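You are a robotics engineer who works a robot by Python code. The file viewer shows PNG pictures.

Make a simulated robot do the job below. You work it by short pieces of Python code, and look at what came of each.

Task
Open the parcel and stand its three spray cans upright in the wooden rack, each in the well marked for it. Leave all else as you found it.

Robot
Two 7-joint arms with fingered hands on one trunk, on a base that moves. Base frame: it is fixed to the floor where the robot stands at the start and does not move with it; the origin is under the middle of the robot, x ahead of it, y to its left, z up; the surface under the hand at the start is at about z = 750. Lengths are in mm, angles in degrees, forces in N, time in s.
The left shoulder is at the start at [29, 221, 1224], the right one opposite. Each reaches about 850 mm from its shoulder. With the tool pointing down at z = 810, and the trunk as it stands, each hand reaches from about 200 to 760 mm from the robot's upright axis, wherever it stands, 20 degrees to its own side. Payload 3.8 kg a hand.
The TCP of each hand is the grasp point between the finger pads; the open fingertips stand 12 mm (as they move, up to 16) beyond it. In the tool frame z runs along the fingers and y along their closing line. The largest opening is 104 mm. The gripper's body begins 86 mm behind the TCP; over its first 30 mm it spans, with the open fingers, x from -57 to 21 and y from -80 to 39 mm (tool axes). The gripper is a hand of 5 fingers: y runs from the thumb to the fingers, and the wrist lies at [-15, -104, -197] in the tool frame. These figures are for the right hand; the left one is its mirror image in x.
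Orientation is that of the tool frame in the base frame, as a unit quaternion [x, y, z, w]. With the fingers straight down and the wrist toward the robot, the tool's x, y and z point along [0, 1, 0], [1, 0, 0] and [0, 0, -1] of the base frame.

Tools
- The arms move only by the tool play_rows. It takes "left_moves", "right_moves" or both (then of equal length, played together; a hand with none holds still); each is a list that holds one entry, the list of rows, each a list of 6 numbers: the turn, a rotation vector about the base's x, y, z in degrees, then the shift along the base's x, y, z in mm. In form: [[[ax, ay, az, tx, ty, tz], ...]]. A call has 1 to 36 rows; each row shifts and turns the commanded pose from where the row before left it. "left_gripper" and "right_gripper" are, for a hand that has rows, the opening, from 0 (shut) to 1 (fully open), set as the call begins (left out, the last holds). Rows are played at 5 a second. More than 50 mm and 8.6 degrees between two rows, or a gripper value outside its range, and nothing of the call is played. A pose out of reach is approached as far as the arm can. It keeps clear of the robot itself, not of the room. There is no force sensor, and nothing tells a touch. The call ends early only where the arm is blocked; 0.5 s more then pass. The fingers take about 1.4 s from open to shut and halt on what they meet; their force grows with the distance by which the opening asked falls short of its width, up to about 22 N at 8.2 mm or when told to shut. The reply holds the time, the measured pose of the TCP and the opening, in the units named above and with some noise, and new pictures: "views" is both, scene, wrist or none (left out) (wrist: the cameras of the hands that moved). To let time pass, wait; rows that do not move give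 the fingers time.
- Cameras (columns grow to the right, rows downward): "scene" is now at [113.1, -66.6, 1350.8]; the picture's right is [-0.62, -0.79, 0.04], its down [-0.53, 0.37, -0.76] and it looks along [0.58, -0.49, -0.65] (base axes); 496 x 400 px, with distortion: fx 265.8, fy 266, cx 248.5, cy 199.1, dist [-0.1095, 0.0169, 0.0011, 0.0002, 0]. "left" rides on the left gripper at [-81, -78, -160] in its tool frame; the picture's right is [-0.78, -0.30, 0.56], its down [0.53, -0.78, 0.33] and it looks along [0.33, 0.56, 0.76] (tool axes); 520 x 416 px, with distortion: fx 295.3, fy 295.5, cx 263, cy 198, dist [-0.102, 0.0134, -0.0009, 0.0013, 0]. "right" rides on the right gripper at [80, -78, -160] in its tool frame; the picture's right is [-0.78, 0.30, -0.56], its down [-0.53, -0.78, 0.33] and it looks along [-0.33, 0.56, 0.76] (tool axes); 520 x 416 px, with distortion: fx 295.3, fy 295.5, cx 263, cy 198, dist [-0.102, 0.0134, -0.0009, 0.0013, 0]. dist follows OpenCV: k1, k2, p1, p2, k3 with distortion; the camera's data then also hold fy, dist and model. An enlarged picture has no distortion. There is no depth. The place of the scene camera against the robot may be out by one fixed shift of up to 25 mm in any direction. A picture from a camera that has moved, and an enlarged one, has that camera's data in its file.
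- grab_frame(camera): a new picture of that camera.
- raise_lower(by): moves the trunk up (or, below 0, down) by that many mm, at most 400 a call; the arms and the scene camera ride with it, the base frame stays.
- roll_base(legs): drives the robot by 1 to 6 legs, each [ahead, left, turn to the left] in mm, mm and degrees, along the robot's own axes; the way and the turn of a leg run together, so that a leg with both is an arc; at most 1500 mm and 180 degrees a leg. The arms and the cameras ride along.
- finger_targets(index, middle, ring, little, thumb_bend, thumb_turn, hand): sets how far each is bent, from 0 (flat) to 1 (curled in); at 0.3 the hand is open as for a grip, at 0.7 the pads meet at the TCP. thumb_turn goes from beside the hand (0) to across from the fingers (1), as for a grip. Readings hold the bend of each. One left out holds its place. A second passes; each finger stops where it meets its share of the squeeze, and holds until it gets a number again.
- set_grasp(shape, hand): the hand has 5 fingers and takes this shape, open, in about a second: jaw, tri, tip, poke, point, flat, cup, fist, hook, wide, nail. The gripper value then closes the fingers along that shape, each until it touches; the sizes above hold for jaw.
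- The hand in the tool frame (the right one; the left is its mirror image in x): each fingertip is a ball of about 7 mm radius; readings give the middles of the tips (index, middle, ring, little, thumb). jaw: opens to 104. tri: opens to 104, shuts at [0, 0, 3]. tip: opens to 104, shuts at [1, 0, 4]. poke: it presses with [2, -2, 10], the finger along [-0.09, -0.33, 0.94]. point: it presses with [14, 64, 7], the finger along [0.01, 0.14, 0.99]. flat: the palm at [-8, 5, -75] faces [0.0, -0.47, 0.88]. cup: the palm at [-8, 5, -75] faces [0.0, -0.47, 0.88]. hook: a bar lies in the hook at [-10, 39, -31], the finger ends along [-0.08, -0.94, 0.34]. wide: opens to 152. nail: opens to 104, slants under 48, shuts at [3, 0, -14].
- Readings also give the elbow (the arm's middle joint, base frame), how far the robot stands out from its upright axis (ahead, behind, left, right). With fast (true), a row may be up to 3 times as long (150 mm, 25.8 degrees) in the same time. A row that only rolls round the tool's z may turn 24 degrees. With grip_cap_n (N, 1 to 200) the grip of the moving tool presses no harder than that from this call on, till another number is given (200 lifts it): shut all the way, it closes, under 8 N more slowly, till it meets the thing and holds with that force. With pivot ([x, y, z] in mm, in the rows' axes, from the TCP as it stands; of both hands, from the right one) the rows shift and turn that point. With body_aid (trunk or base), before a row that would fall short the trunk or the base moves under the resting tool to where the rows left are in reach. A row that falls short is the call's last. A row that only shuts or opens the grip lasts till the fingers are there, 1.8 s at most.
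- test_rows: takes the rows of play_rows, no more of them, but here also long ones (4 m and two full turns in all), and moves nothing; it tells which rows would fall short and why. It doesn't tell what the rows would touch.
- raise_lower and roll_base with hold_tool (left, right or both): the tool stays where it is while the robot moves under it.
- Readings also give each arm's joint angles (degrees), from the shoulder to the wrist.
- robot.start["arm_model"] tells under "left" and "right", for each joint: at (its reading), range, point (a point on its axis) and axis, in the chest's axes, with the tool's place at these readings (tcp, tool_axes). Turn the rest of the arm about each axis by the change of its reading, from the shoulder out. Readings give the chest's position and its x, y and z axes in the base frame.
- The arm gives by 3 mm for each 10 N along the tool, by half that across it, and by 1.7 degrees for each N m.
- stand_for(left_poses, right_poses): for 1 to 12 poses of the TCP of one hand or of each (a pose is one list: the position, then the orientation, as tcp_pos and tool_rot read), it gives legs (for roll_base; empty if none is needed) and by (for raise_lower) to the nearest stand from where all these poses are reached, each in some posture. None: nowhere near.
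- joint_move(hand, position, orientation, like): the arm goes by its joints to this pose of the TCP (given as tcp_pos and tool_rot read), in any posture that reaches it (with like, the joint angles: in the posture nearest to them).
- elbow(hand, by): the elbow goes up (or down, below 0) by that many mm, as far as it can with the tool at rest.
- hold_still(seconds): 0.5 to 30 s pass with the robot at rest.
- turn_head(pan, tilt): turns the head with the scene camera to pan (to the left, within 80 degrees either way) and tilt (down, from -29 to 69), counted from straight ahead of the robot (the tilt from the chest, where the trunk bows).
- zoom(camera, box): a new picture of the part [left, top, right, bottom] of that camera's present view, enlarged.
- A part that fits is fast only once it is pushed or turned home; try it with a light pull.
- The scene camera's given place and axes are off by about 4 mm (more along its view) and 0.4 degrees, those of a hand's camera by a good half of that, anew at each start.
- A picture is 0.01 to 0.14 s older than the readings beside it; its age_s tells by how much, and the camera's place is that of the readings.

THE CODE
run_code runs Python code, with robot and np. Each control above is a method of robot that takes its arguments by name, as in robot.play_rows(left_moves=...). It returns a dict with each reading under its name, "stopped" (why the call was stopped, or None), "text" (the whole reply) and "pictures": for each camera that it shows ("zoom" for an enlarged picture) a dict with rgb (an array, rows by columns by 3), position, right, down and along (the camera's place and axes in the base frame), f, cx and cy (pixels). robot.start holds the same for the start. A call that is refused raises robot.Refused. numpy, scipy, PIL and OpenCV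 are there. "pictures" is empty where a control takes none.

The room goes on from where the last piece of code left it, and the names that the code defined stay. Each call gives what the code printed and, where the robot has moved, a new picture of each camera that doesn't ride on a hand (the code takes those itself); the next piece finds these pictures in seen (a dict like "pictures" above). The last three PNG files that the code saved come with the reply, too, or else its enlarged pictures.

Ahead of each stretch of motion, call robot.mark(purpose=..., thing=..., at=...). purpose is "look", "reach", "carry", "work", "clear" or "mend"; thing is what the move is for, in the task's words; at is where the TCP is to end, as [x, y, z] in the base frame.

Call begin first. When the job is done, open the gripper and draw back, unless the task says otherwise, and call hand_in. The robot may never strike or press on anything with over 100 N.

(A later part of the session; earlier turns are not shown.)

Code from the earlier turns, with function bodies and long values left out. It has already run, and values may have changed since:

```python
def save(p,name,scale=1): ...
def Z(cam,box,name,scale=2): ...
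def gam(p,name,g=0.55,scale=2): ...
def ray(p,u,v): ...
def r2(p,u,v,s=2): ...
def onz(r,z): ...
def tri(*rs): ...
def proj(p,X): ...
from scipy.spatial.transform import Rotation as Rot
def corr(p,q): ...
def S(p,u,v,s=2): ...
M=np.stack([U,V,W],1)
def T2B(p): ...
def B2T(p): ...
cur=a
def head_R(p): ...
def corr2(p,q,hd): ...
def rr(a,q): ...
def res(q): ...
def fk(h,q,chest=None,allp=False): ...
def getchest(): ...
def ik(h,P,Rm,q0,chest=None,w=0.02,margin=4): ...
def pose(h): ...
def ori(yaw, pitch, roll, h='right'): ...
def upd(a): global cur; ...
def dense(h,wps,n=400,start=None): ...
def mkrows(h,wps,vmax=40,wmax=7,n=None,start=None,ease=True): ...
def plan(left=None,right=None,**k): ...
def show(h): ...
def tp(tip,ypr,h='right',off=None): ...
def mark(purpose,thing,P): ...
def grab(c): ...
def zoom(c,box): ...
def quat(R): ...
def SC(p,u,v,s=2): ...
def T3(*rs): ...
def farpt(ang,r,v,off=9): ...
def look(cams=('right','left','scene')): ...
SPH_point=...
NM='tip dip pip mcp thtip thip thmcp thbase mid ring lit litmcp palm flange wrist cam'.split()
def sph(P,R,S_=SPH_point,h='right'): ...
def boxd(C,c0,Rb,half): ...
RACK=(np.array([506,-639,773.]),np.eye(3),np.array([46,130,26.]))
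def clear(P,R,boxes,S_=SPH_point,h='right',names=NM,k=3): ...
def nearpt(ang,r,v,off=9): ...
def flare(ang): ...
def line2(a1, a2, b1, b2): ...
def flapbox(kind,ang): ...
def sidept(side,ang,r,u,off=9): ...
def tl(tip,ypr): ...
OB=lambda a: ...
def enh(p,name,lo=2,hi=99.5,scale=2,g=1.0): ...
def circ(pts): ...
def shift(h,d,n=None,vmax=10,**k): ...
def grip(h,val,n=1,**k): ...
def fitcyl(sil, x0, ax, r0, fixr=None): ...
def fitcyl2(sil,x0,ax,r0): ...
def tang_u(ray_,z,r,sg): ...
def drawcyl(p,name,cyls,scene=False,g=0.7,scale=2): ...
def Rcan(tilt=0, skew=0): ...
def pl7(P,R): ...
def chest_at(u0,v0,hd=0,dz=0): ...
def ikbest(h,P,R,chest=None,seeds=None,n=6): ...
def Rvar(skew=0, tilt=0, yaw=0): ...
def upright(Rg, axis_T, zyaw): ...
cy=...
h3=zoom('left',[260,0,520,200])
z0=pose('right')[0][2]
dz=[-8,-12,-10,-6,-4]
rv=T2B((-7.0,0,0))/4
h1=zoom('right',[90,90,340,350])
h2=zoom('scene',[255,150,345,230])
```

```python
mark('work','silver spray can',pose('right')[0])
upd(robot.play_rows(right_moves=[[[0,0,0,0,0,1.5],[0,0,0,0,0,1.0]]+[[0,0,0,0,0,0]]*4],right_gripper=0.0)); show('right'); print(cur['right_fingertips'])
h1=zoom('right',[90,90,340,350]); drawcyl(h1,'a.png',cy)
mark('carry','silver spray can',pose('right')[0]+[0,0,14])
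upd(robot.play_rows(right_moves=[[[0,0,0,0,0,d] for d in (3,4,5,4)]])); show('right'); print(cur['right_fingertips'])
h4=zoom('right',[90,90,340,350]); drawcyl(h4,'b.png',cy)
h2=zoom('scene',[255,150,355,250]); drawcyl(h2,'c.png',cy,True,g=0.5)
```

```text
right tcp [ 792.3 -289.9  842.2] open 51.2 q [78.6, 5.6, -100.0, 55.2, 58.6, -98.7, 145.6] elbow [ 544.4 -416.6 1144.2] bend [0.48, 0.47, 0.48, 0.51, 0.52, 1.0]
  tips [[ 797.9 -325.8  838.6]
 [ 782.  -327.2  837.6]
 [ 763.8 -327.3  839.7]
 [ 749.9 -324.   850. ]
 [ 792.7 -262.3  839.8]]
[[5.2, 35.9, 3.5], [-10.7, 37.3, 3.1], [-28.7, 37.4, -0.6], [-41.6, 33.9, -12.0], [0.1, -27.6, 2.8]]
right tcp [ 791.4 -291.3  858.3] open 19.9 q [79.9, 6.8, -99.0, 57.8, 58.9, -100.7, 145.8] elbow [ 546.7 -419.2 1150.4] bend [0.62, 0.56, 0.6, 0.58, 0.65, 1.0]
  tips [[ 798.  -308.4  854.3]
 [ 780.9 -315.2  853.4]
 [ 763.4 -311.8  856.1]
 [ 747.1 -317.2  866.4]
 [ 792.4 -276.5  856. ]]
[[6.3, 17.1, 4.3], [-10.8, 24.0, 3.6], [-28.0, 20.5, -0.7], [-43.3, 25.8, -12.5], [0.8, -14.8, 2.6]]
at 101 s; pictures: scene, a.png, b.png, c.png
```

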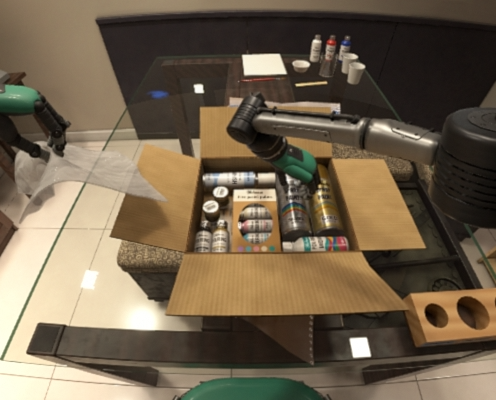

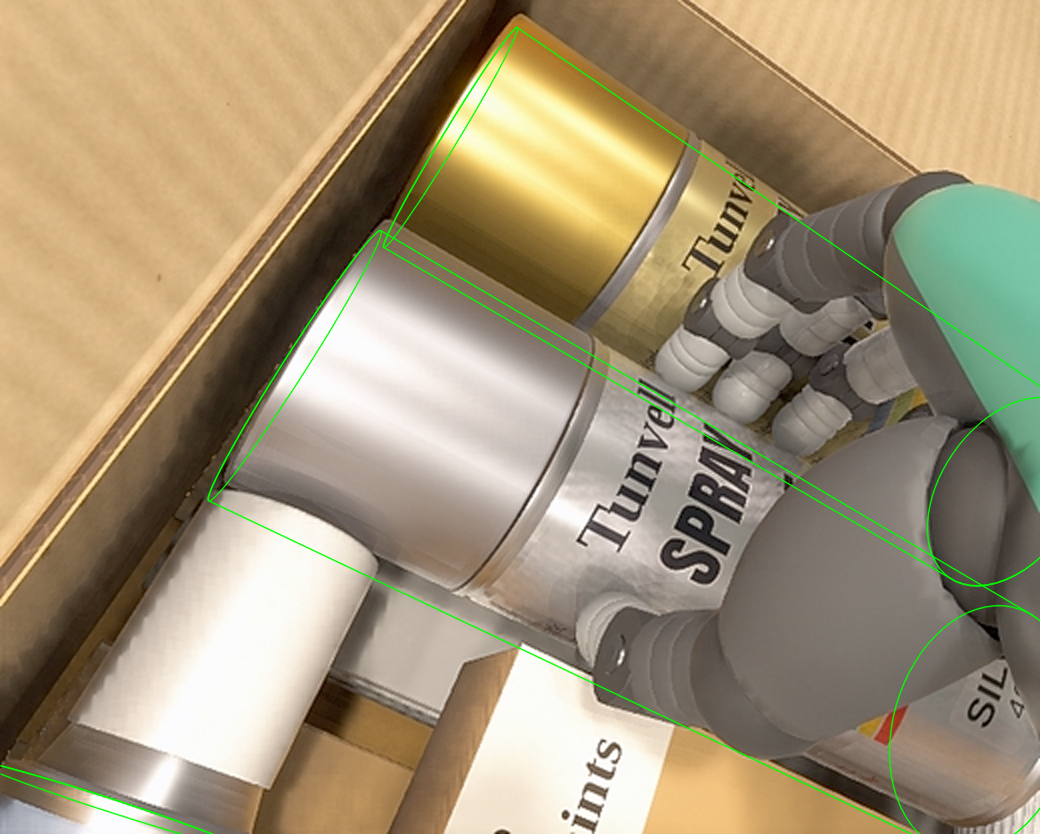

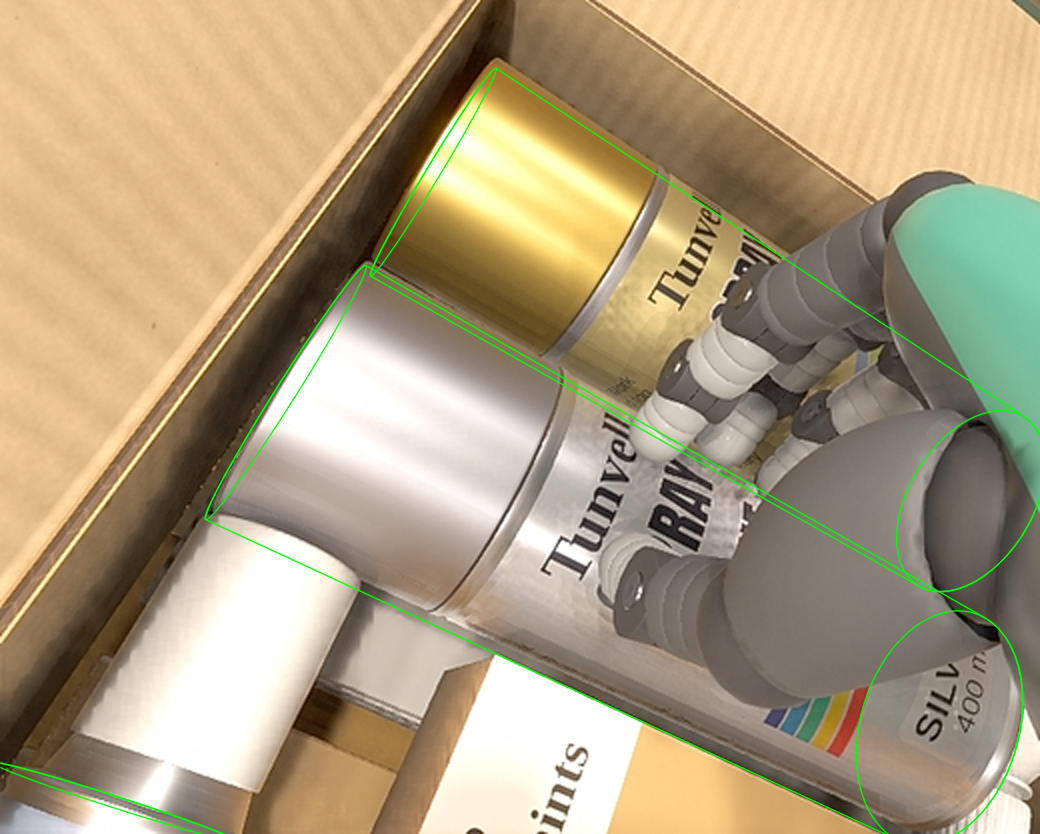

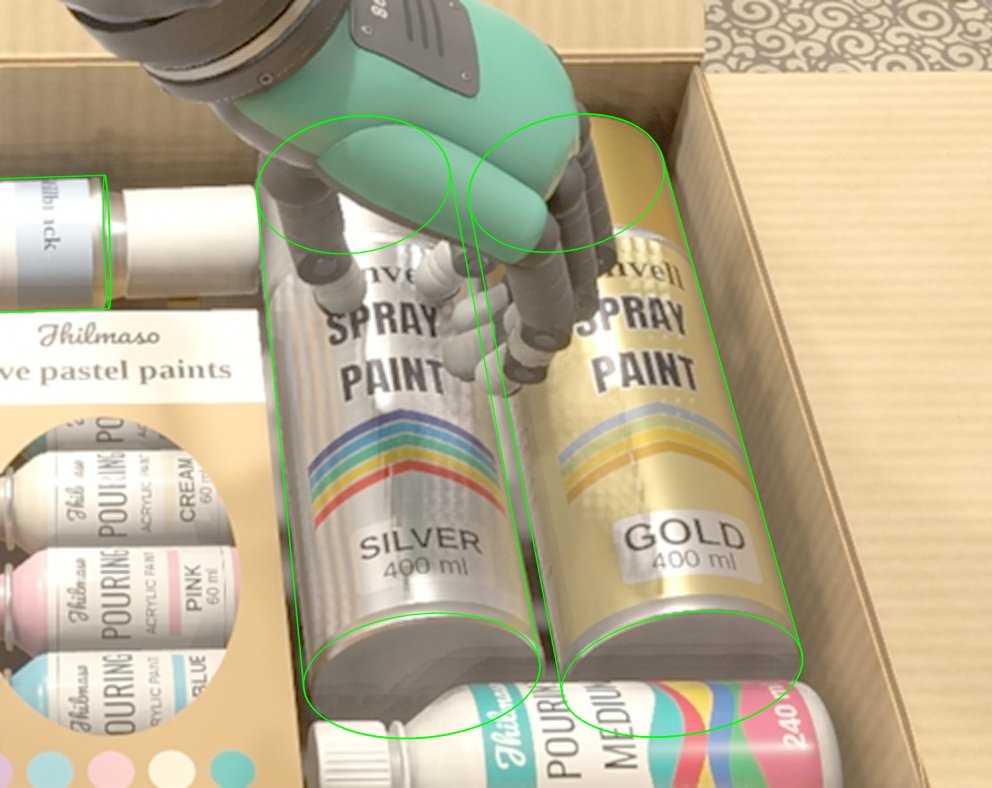

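```python
TH_=lambda op:np.array([0,-(op+15.5)/2,3.2]); FI_=lambda op:np.array([-3,(op+15.0)/2,4.0])
def bythumb(pT,R,op): return (T2B(pT)-R@TH_(op),R)
RW=Rcan(-12,5)
A0=bythumb((792,-254,846),RW,62)
start=(pose('right')[0]-[0,0,2.0],pose('right')[1])
print(robot.test_rows(**plan(right=[A0,bythumb((792,-240,818),RW,70)],vmax=10,wmax=4))['text'])
mark('mend','silver spray can',A0[0])
upd(robot.play_rows(right_moves=[[[0,0,0,0,0,3],[0,0,0,0,0,1]]+mkrows('right',[A0],vmax=10,wmax=4,start=(start[0]+[0,0,4],start[1]))],right_gripper=0.60)); show('right')
print(Rot.from_matrix(M.T@pose('right')[1]@Rcan(0,0).T@M).as_rotvec(degrees=True))
h1=zoom('right',[90,90,340,416]); drawcyl(h1,'a.png',cy)
h2=zoom('scene',[195,160,345,260]); drawcyl(h2,'b.png',cy,True,g=0.5)
```

```text
every row is in reach
right fingertips at the last pose, as now bent (base frame): [[656.0, -543.0, 828.0], [637.0, -547.0, 829.0], [624.0, -534.0, 830.0], [608.0, -532.0, 842.0], [661.0, -514.0, 823.0]]
right tcp [ 793.1 -288.3  857.6] open 60.9 q [78.3, -5.1, -104.3, 42.3, 54.7, -105.9, 141.7] elbow [ 539.5 -358.5 1140.1] bend [0.46, 0.46, 0.46, 0.46, 0.47, 1.0]
  tips [[ 798.9 -325.6  862.2]
 [ 782.7 -326.5  860.5]
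 [ 765.3 -327.6  863.5]
 [ 749.9 -326.2  875.2]
 [ 792.8 -251.2  846.3]]
[-11.9  -4.6   0.8]
at 103 s; pictures: scene, a.png, b.png
```

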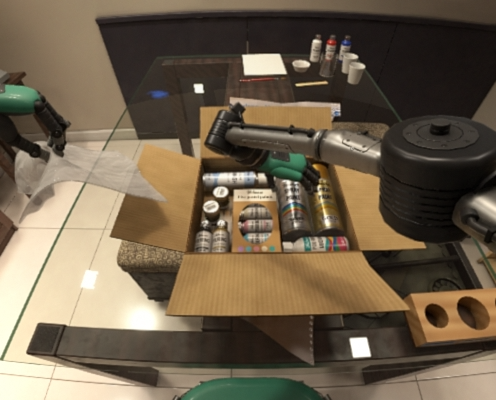

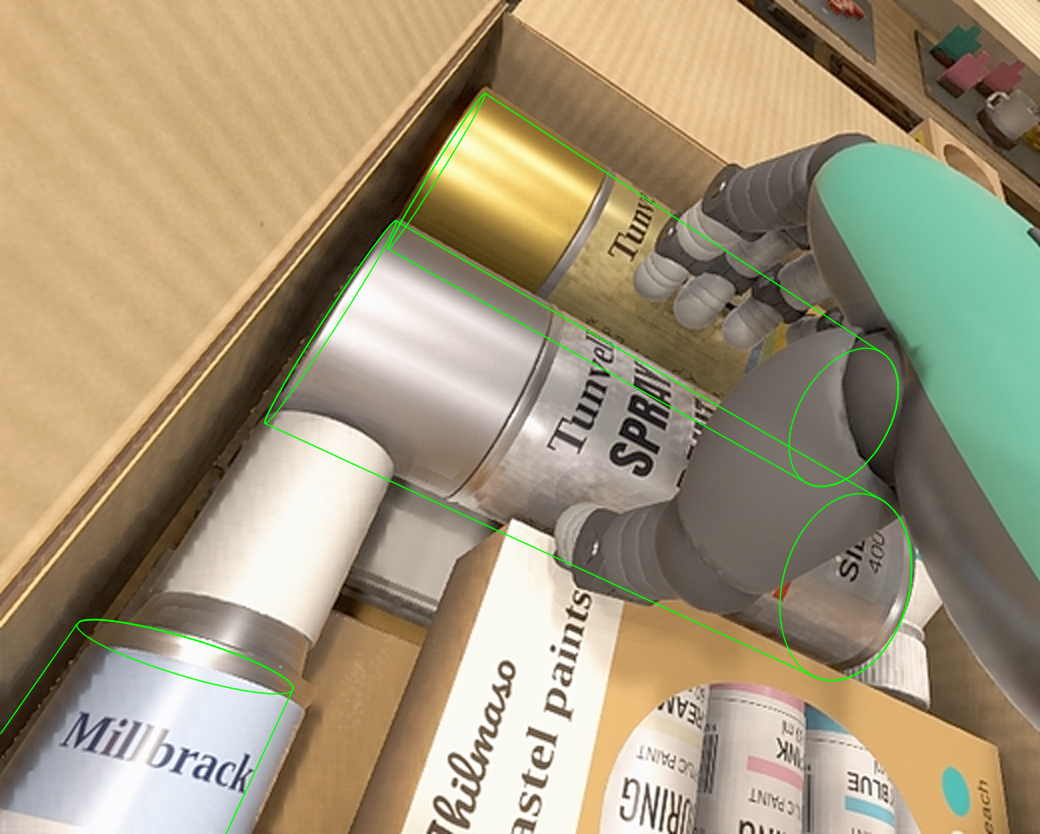

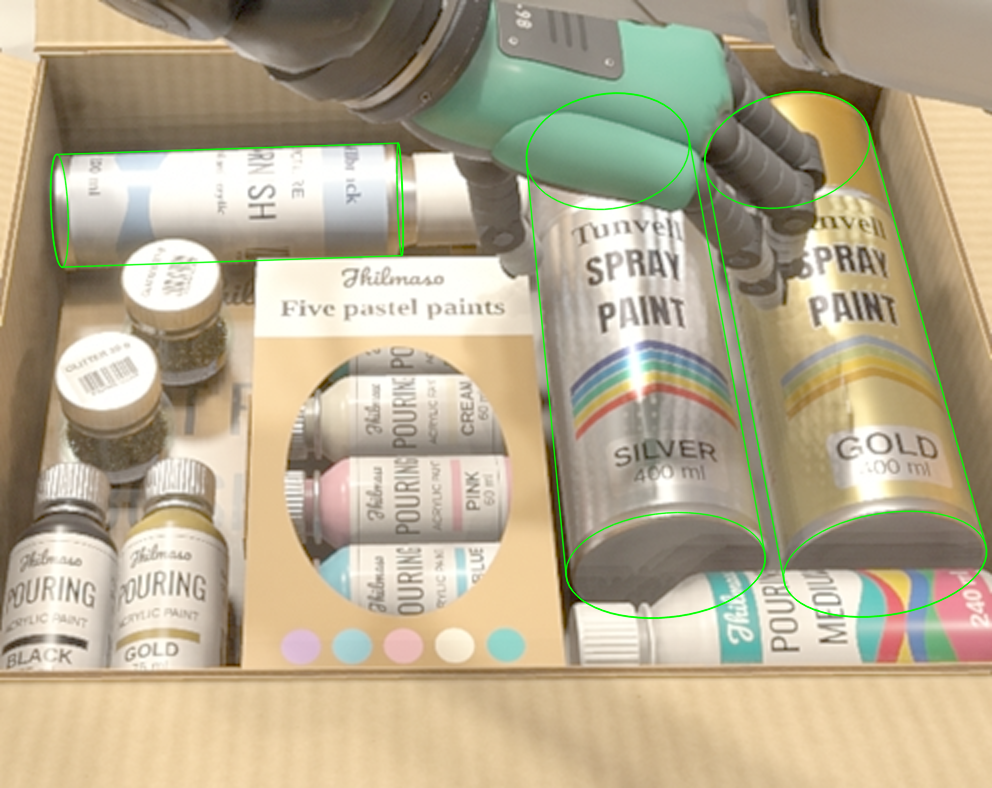

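```python
def rowsT(ds): return [[[0,0,0]+[float(x) for x in T2B(d)] for d in ds]]
# narrowing to 52 mm takes the thumb 4.4 right and 1 up
upd(robot.play_rows(right_moves=rowsT([(0,0,-3),(0,-1,-4),(0,-2.5,-4),(0,-2,-3),(0,0,-2)]),right_gripper=0.50)); show('right')
h1=zoom('right',[90,90,340,416]); drawcyl(h1,'a.png',cy)
upd(robot.play_rows(right_moves=rowsT([(0,1.5,0),(0,1.5,-1),(0,2,-1),(0,0,0)]),right_gripper=0.60)); show('right')
h4=zoom('right',[90,90,340,416]); drawcyl(h4,'b.png',cy)
h2=zoom('scene',[195,160,345,260]); drawcyl(h2,'c.png',cy,True,g=0.5)
```

```text
right tcp [ 791.8 -295.6  844.3] open 52.1 q [74.5, -4.2, -98.5, 41.6, 47.1, -106.1, 140.5] elbow [ 533.3 -366.3 1124.6] bend [0.5, 0.51, 0.5, 0.5, 0.5, 1.0]
  tips [[ 797.9 -328.3  847.5]
 [ 781.4 -329.4  845.7]
 [ 765.4 -329.7  849. ]
 [ 748.9 -328.7  860.1]
 [ 793.7 -262.2  835.2]]
right tcp [ 791.6 -291.9  842.5] open 62.9 q [74.1, -5.5, -98.6, 39.5, 46.9, -105.6, 140.1] elbow [ 535.  -359.7 1123.9] bend [0.46, 0.46, 0.46, 0.46, 0.45, 1.0]
  tips [[ 798.5 -329.9  847.1]
 [ 781.5 -329.9  846. ]
 [ 763.5 -330.1  847.6]
 [ 749.4 -330.7  860. ]
 [ 791.9 -252.9  831.2]]
at 105 s; pictures: scene, a.png, b.png, c.png
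```

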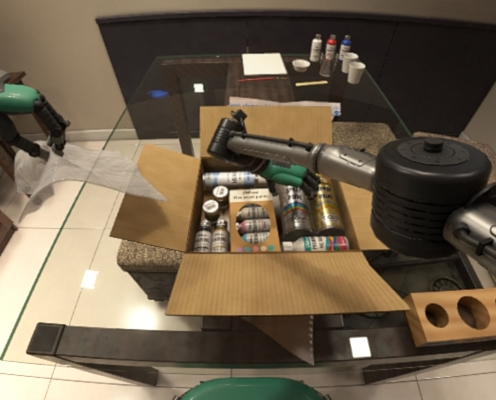

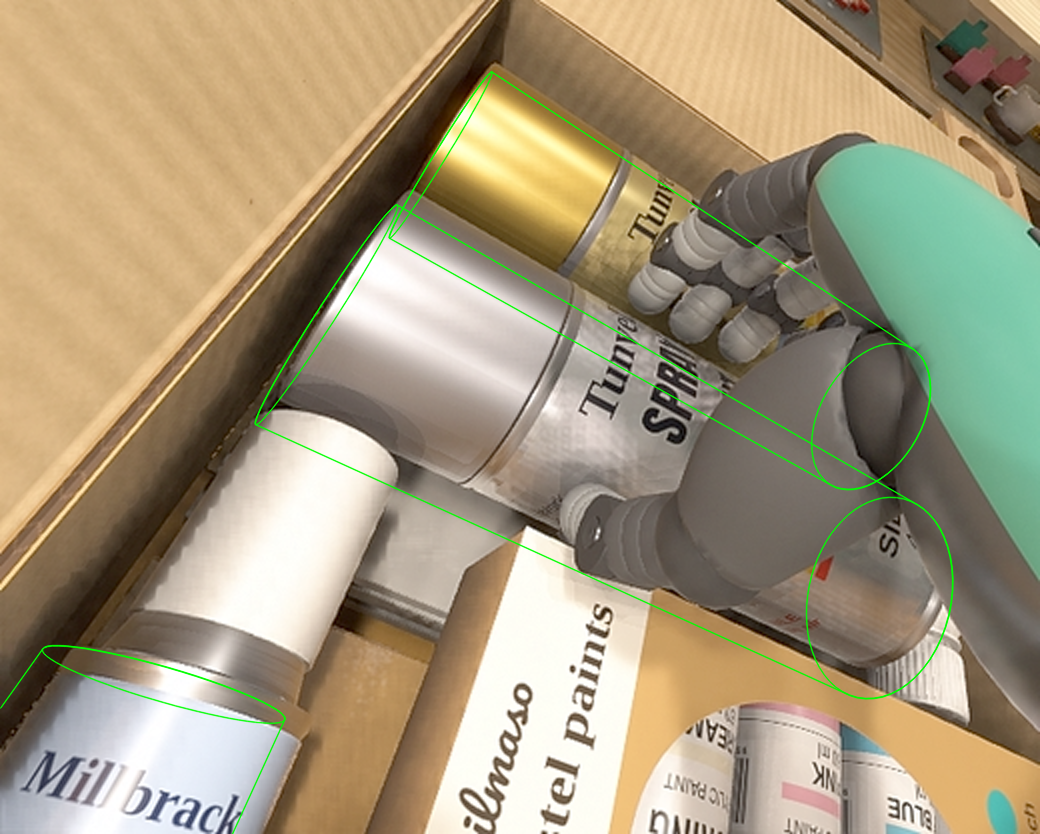

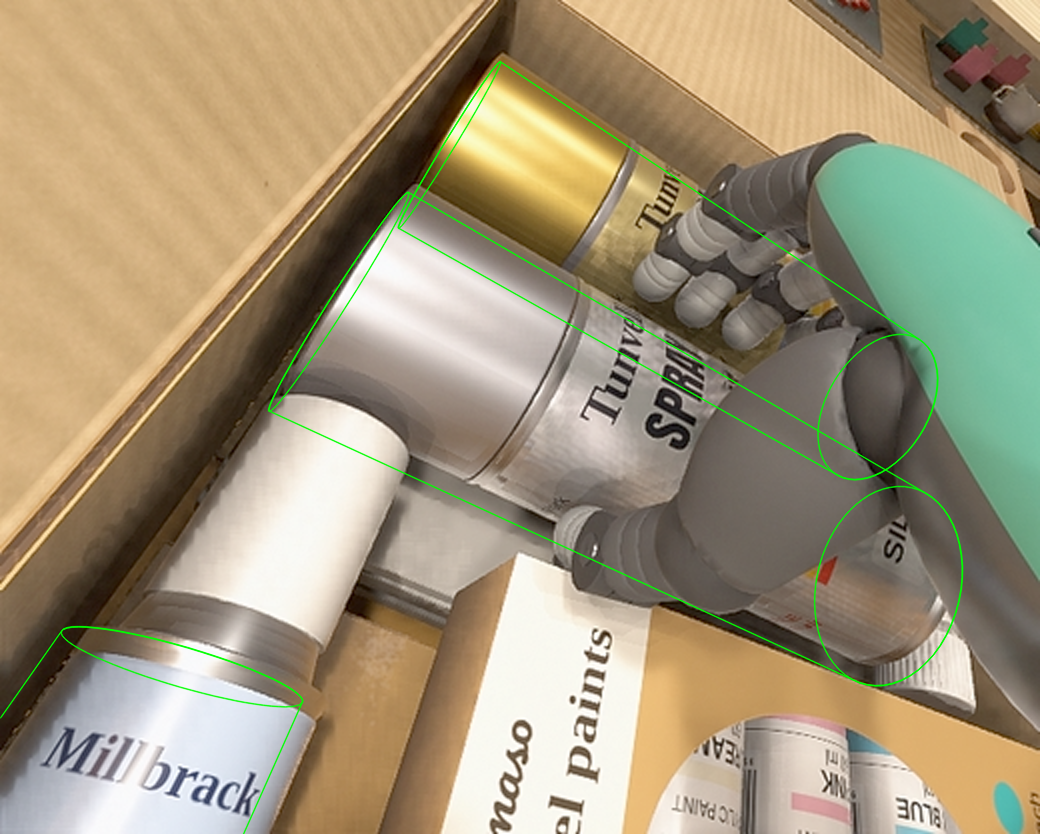

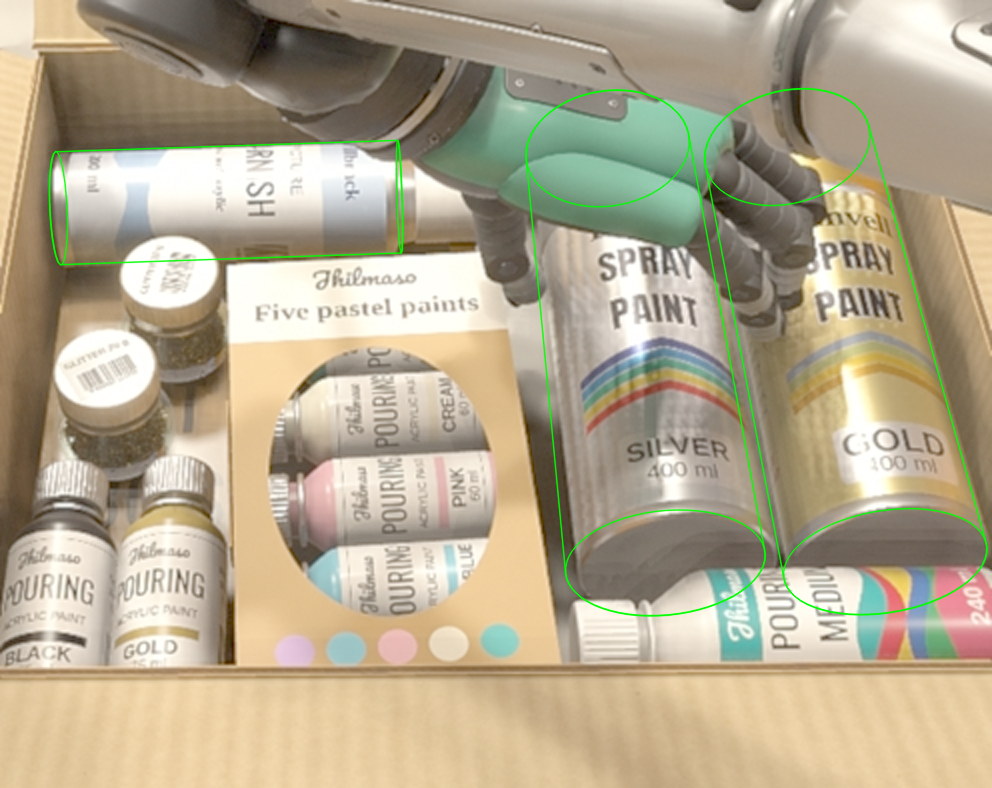

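```python
upd(robot.play_rows(right_moves=rowsT([(0,2,0),(0,2.5,-1),(0,2,-2),(0,1,-2.5),(0,0,-2.5)]),right_gripper=0.68)); show('right')
h4=zoom('right',[90,90,340,416]); drawcyl(h4,'b.png',cy)
h2=zoom('scene',[195,160,345,260]); drawcyl(h2,'c.png',cy,True,g=0.5)
```

```text
right tcp [ 793.1 -284.1  834. ] open 71.6 q [73.0, -8.9, -98.7, 33.9, 46.3, -103.9, 139.0] elbow [ 527.5 -341.2 1117.6] bend [0.43, 0.43, 0.43, 0.43, 0.4, 0.99]
  tips [[ 799.7 -326.7  839.6]
 [ 782.1 -326.5  838.8]
 [ 765.2 -326.7  840.3]
 [ 749.9 -325.9  852.3]
 [ 793.  -243.8  822.9]]
at 107 s; pictures: scene, b.png, c.png
```

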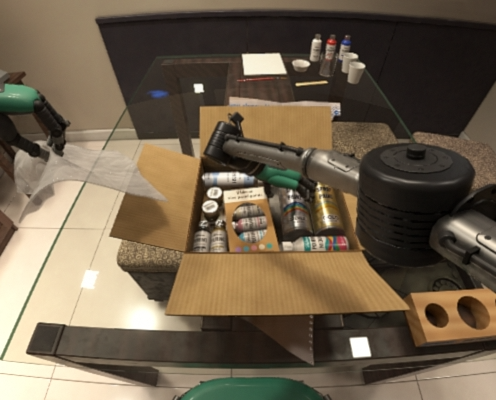

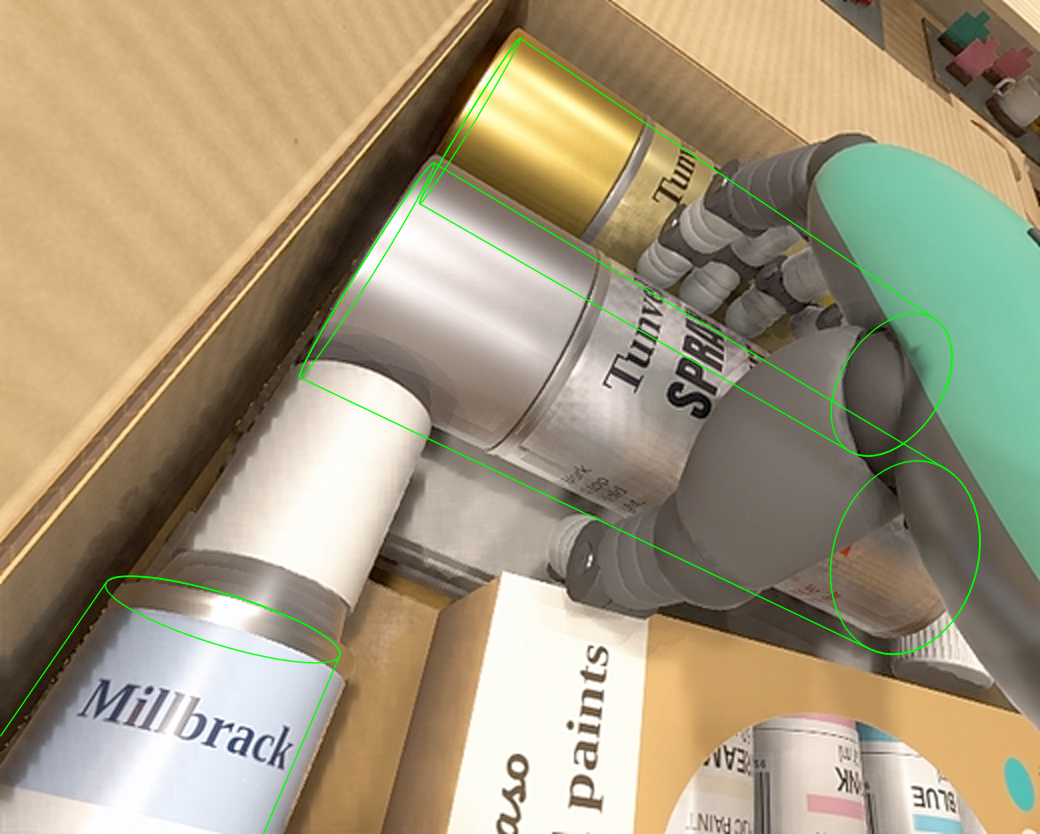

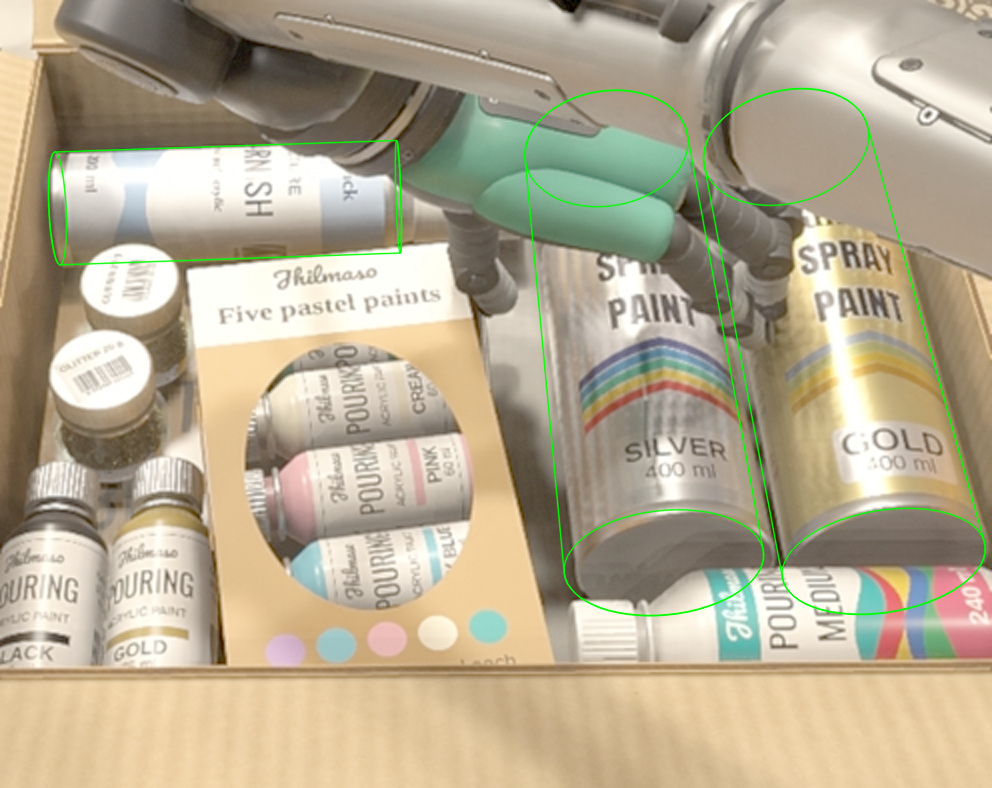

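```python
upd(robot.play_rows(right_moves=rowsT([(0,0,0),(0,0,-1.5),(0,0,-2),(0,0,-1.5)]),right_gripper=0.63)); show('right')
mark('work','silver spray can',pose('right')[0])
grip('right',0.0); show('right'); print(cur['right_fingertips'])
h4=zoom('right',[90,90,340,416]); drawcyl(h4,'b.png',cy)
h2=zoom('scene',[195,160,345,260]); drawcyl(h2,'c.png',cy,True,g=0.5)
```

```text
right tcp [ 793.5 -284.2  828.6] open 63.6 q [72.5, -9.5, -98.8, 32.9, 46.1, -103.3, 138.8] elbow [ 524.8 -339.6 1116.6] bend [0.45, 0.44, 0.45, 0.45, 0.47, 0.99]
  tips [[ 800.1 -323.3  833.5]
 [ 783.  -324.4  832.5]
 [ 765.8 -324.6  834.2]
 [ 750.4 -324.1  845.8]
 [ 794.2 -245.5  817.7]]
right tcp [ 792.7 -282.4  827.7] open 56.7 q [72.3, -10.1, -99.0, 31.9, 45.9, -103.0, 138.4] elbow [ 522.7 -338.7 1116.5] bend [0.45, 0.45, 0.45, 0.49, 0.52, 1.0]
  tips [[ 799.4 -321.4  832.8]
 [ 782.4 -322.6  831.9]
 [ 764.9 -322.2  833.1]
 [ 750.1 -315.2  843.4]
 [ 793.  -251.6  817.3]]
[[6.3, 39.3, 3.6], [-10.8, 40.2, 3.4], [-28.1, 39.9, 0.7], [-41.9, 35.1, -12.0], [0.2, -32.3, 3.8]]
at 113 s; pictures: scene, b.png, c.png
```

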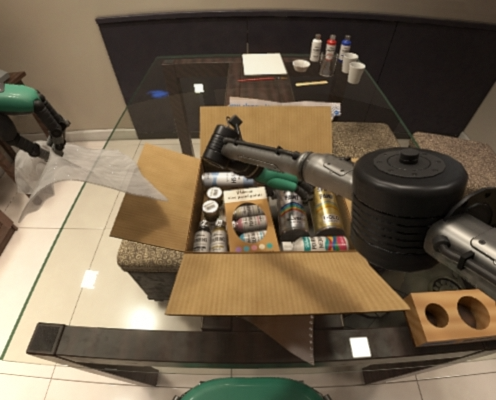

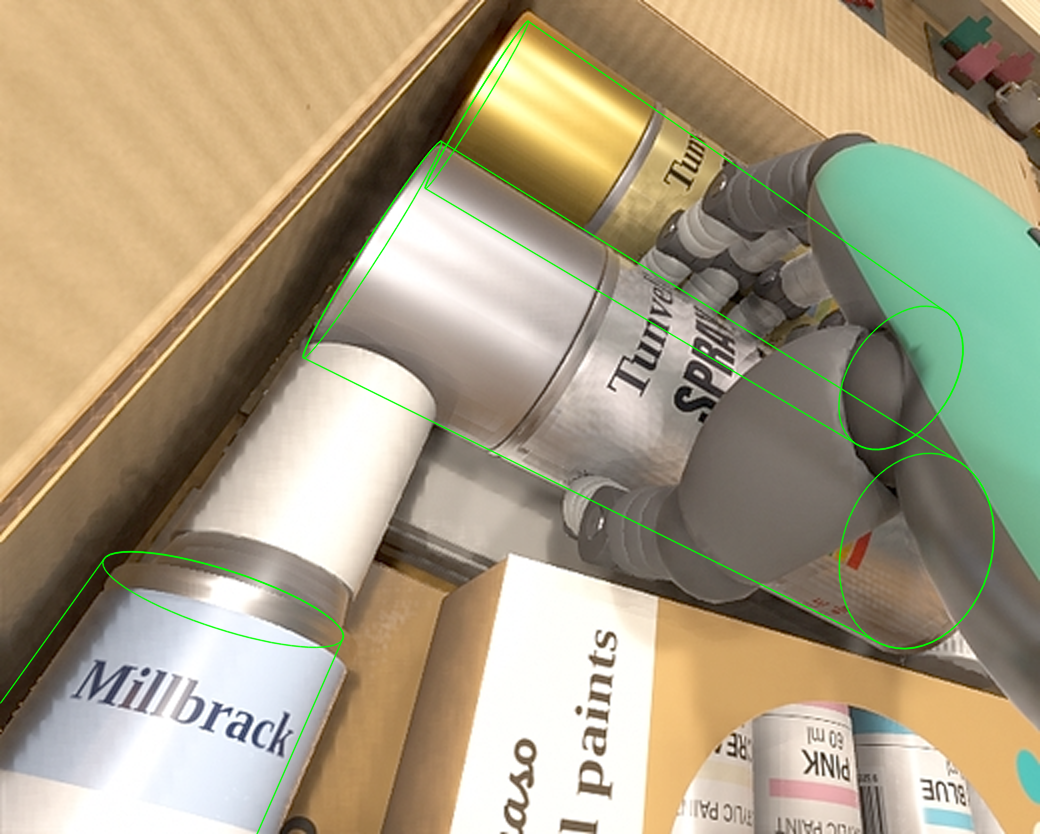

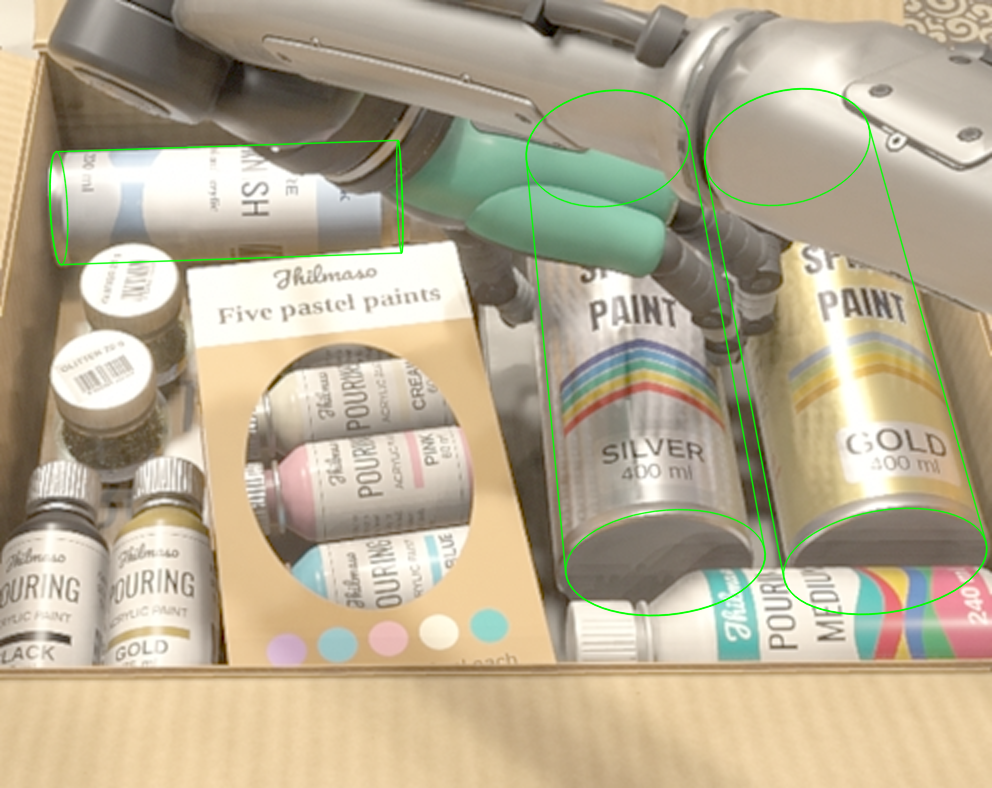

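```python
mark('carry','silver spray can',pose('right')[0]+[0,0,25])
upd(robot.play_rows(right_moves=rowsT([(0,-0.5,2),(0,-0.5,4),(0,-0.5,6),(0,0,7),(0,0,6)]))); show('right'); print(cur['right_fingertips'])
h4=zoom('right',[90,90,340,416]); drawcyl(h4,'b.png',cy)
h2=zoom('scene',[195,160,345,260]); drawcyl(h2,'c.png',cy,True,g=0.5)
```

```text
right tcp [ 791.8 -283.4  851. ] open 53.6 q [74.8, -5.8, -97.3, 40.6, 46.3, -107.3, 140.1] elbow [ 531.8 -356.5 1127.3] bend [0.46, 0.46, 0.48, 0.51, 0.54, 1.0]
  tips [[ 797.5 -322.3  855.9]
 [ 781.3 -322.5  854.3]
 [ 764.9 -319.6  855.9]
 [ 749.1 -314.1  867.5]
 [ 792.8 -251.1  841.9]]
[[5.4, 39.0, 3.7], [-10.9, 38.9, 3.9], [-27.0, 36.4, 0.4], [-41.7, 33.4, -13.4], [0.9, -33.5, 2.3]]
at 114 s; pictures: scene, b.png, c.png
```

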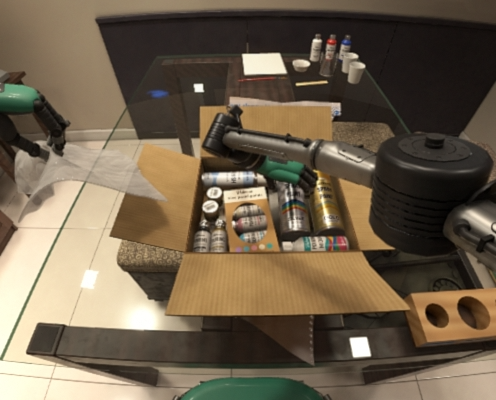

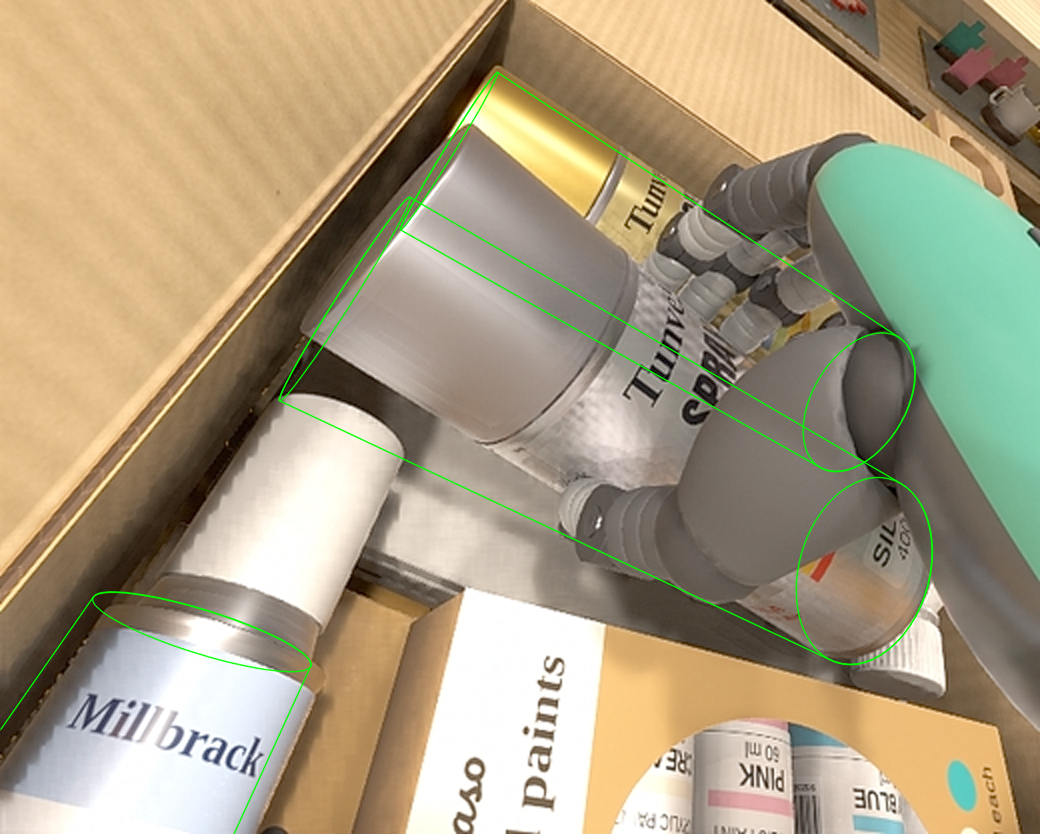

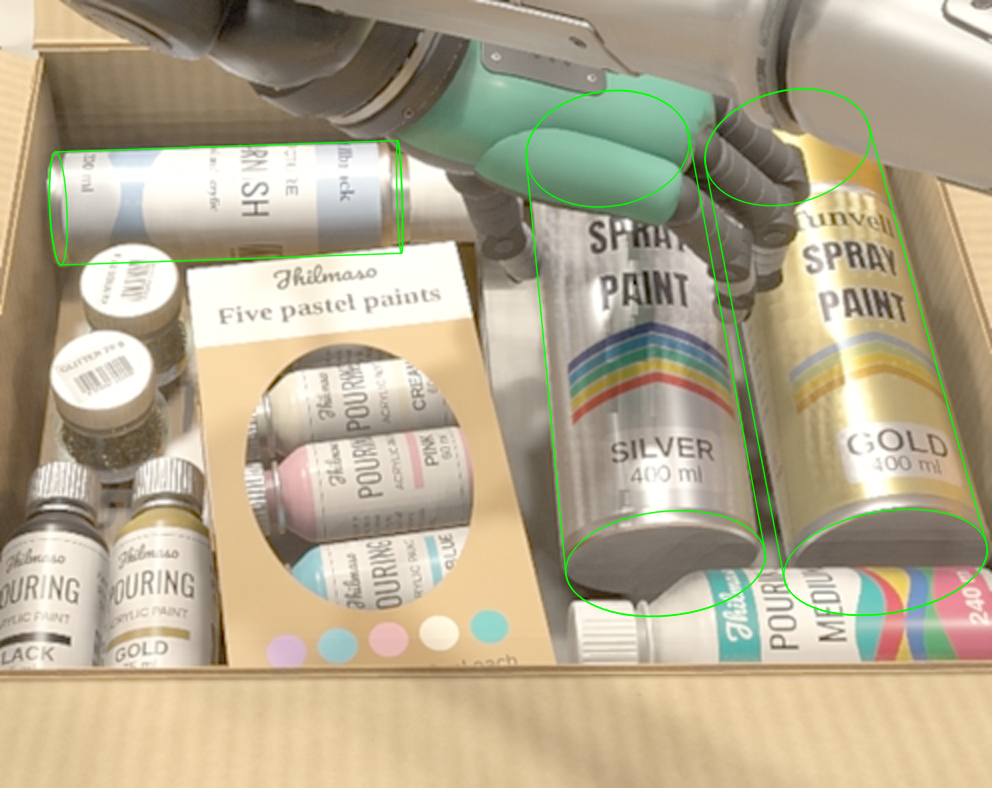

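```python
def jawsph(op):
    y=(op+15)/2; L=[];N=[]
    for n,x,dz in (('i',6,0),('m',-11,0),('r',-28,-4),('l',-43,-16)):
        for k,p in enumerate([(x,y,4+dz,7),(x,y+5,-9+dz,8),(x,y+7,-22+dz*.8,8),(x,y+8,-35+dz*.6,8.5),(x,(y+8+29)/2,-58,9),(x,29,-80,13)]): L.append(p);N.append(n+str(k)+':')
    for k,p in enumerate([(0,-y,3,8),(0,-y-8,-17,9),(2,-y-12,-35,10),(3,-48,-52,12),(6,-45,-75,17),(10,-38,-98,17)]): L.append(p);N.append('t%d:'%k)
    L+=[(-40,-5,-100,20),(-35,-35,-125,24)];N+=['edge','heel']
    for s_,n in zip(SPH_point[-4:],NM[-4:]): L.append(tuple(s_)); N.append(n)
    return np.array(L,float),N
SJ,NJ=jawsph(58)
def wall(u0,u1,v0,v1,z0,z1): return (np.array([(u0+u1)/2,(v0+v1)/2,(z0+z1)/2]),np.eye(3),np.abs(np.array([u1-u0,v1-v0,z1-z0]))/2)
ENV={'far':flapbox('far',140),'near':flapbox('near',158),'R':flapbox('right',158),'L':flapbox('left',150),'wN':wall(615,620,-400,-65,748,866),'wF':wall(884,888,-400,-65,748,866),'wR':wall(615,888,-401,-397,748,865),'rack':RACK,'table':wall(428,1900,-775,330,740,748)}
def minclear(P,R,env,S_=None,N_=None,h='right',k=3):
    S_=SJ if S_ is None else S_; N_=NJ if N_ is None else N_
    C,r=sph(P,R,S_,h); out=[]
    for n,b in env.items():
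        d=boxd(C,*b)-r; i=np.argmin(d); out.append((d[i],n,N_[i]))
    out.sort(); return ' '.join(f'{n}/{m}{d:.0f}' for d,n,m in out[:k])
R0c=np.stack([[1,0,0],[0,-1,0],[0,0,-1]],1).astype(float)
def Rer(th,psi,lead=6):
    # can raised by th about v, hand spun by psi about the can's axis, hand lagging the can by lead
    return M@Rot.from_euler('y',-th,degrees=True).as_matrix()@Rot.from_euler('x',psi,degrees=True).as_matrix()@Rot.from_euler('y',lead,degrees=True).as_matrix()@R0c
P0,R0=pose('right'); print('diff now',Rot.from_matrix(R0@Rer(11,-12).T).as_rotvec(degrees=True))
ax0=np.array([792.,-287.,841.]); off=(T2B(ax0)-P0)@R0; print('axis point in tool',off)
def er(th,psi,u,v,lift=0):
    z=786+113*np.sin(np.radians(th))+32.5*np.cos(np.radians(th))+lift; R=Rer(th,psi); return (T2B((u,v,z))-R@off,R)
wE=[er(25,-10,792,-287,1),er(40,-4,790,-286,2),er(55,6,786,-286,5),er(68,18,778,-288,30),er(80,30,765,-295,90)]
q=cur['right_joint angles']
for w in wE:
    q,e1,e2=ik('right',*w,q); print(B2T(w[0]),q,round(e1,1),minclear(*w,ENV))
print(robot.test_rows(**plan(right=wE,vmax=15,wmax=5))['text'])
```

```text
diff now [0.  0.4 2.3]
axis point in tool [-0.7  1.4 10.5]
[ 789.4 -283.8  874. ] [  75.3    4.1  -96.2   62.1   41.4 -110.3  158.3] 0.0 wR/m1:69 R/m1:69 wF/t0:83
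[ 784.8 -283.8  894.5] [  70.    14.3  -90.3   82.    25.9 -111.   168. ] 0.6 wR/r1:70 R/r1:70 wF/t0:91
[ 778.4 -285.7  909.6] [  55.9   23.7  -79.7   98.4    0.9 -106.   168. ] 0.0 wR/l2:64 R/l2:64 wN/edge77
[ 769.1 -289.8  938.4] [ 45.1  34.  -73.5 111.8 -15.9 -92.8 168. ] 0.0 R/l3:62 wR/l3:62 near/wrist74
[ 755.8 -298.9  996.3] [ 36.2  45.3 -65.5 123.6 -26.6 -76.8 168. ] 0.0 near/wrist76 R/l3:94 wR/l3:95
every row is in reach
right fingertips at the last pose, as now bent (base frame): [[627.0, -570.0, 998.0], [623.0, -570.0, 982.0], [614.0, -568.0, 968.0], [598.0, -567.0, 957.0], [612.0, -500.0, 1000.0]]
at 114 s; pictures: scene
```

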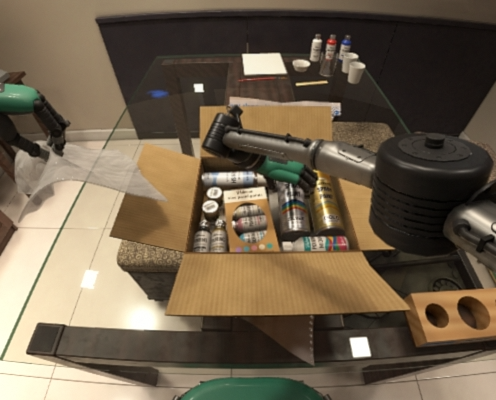

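```python
mark('carry','silver spray can',wE[2][0])
upd(robot.play_rows(**plan(right=wE[:3],vmax=12,wmax=4.5))); show('right'); print(cur['right_fingertips'])
D=look(('scene','left','right'))
```

```text
right tcp [ 779.5 -286.1  910.6] open 52.8 q [61.5, 24.4, -85.7, 98.6, 6.7, -105.8, 172.6] elbow [ 500.1 -511.1 1075.8] bend [0.46, 0.45, 0.47, 0.51, 0.55, 1.0]
  tips [[ 789.7 -323.4  910.3]
 [ 778.6 -324.4  897.4]
 [ 765.  -323.1  886.9]
 [ 745.  -321.1  885.8]
 [ 778.9 -252.8  909.4]]
[[6.1, 38.0, 3.9], [-10.9, 38.9, 3.9], [-27.8, 37.0, 0.7], [-41.7, 33.4, -13.4], [-0.9, -33.0, 3.9]]
at 117 s; pictures: scene, a.png, b.png, c.png
```

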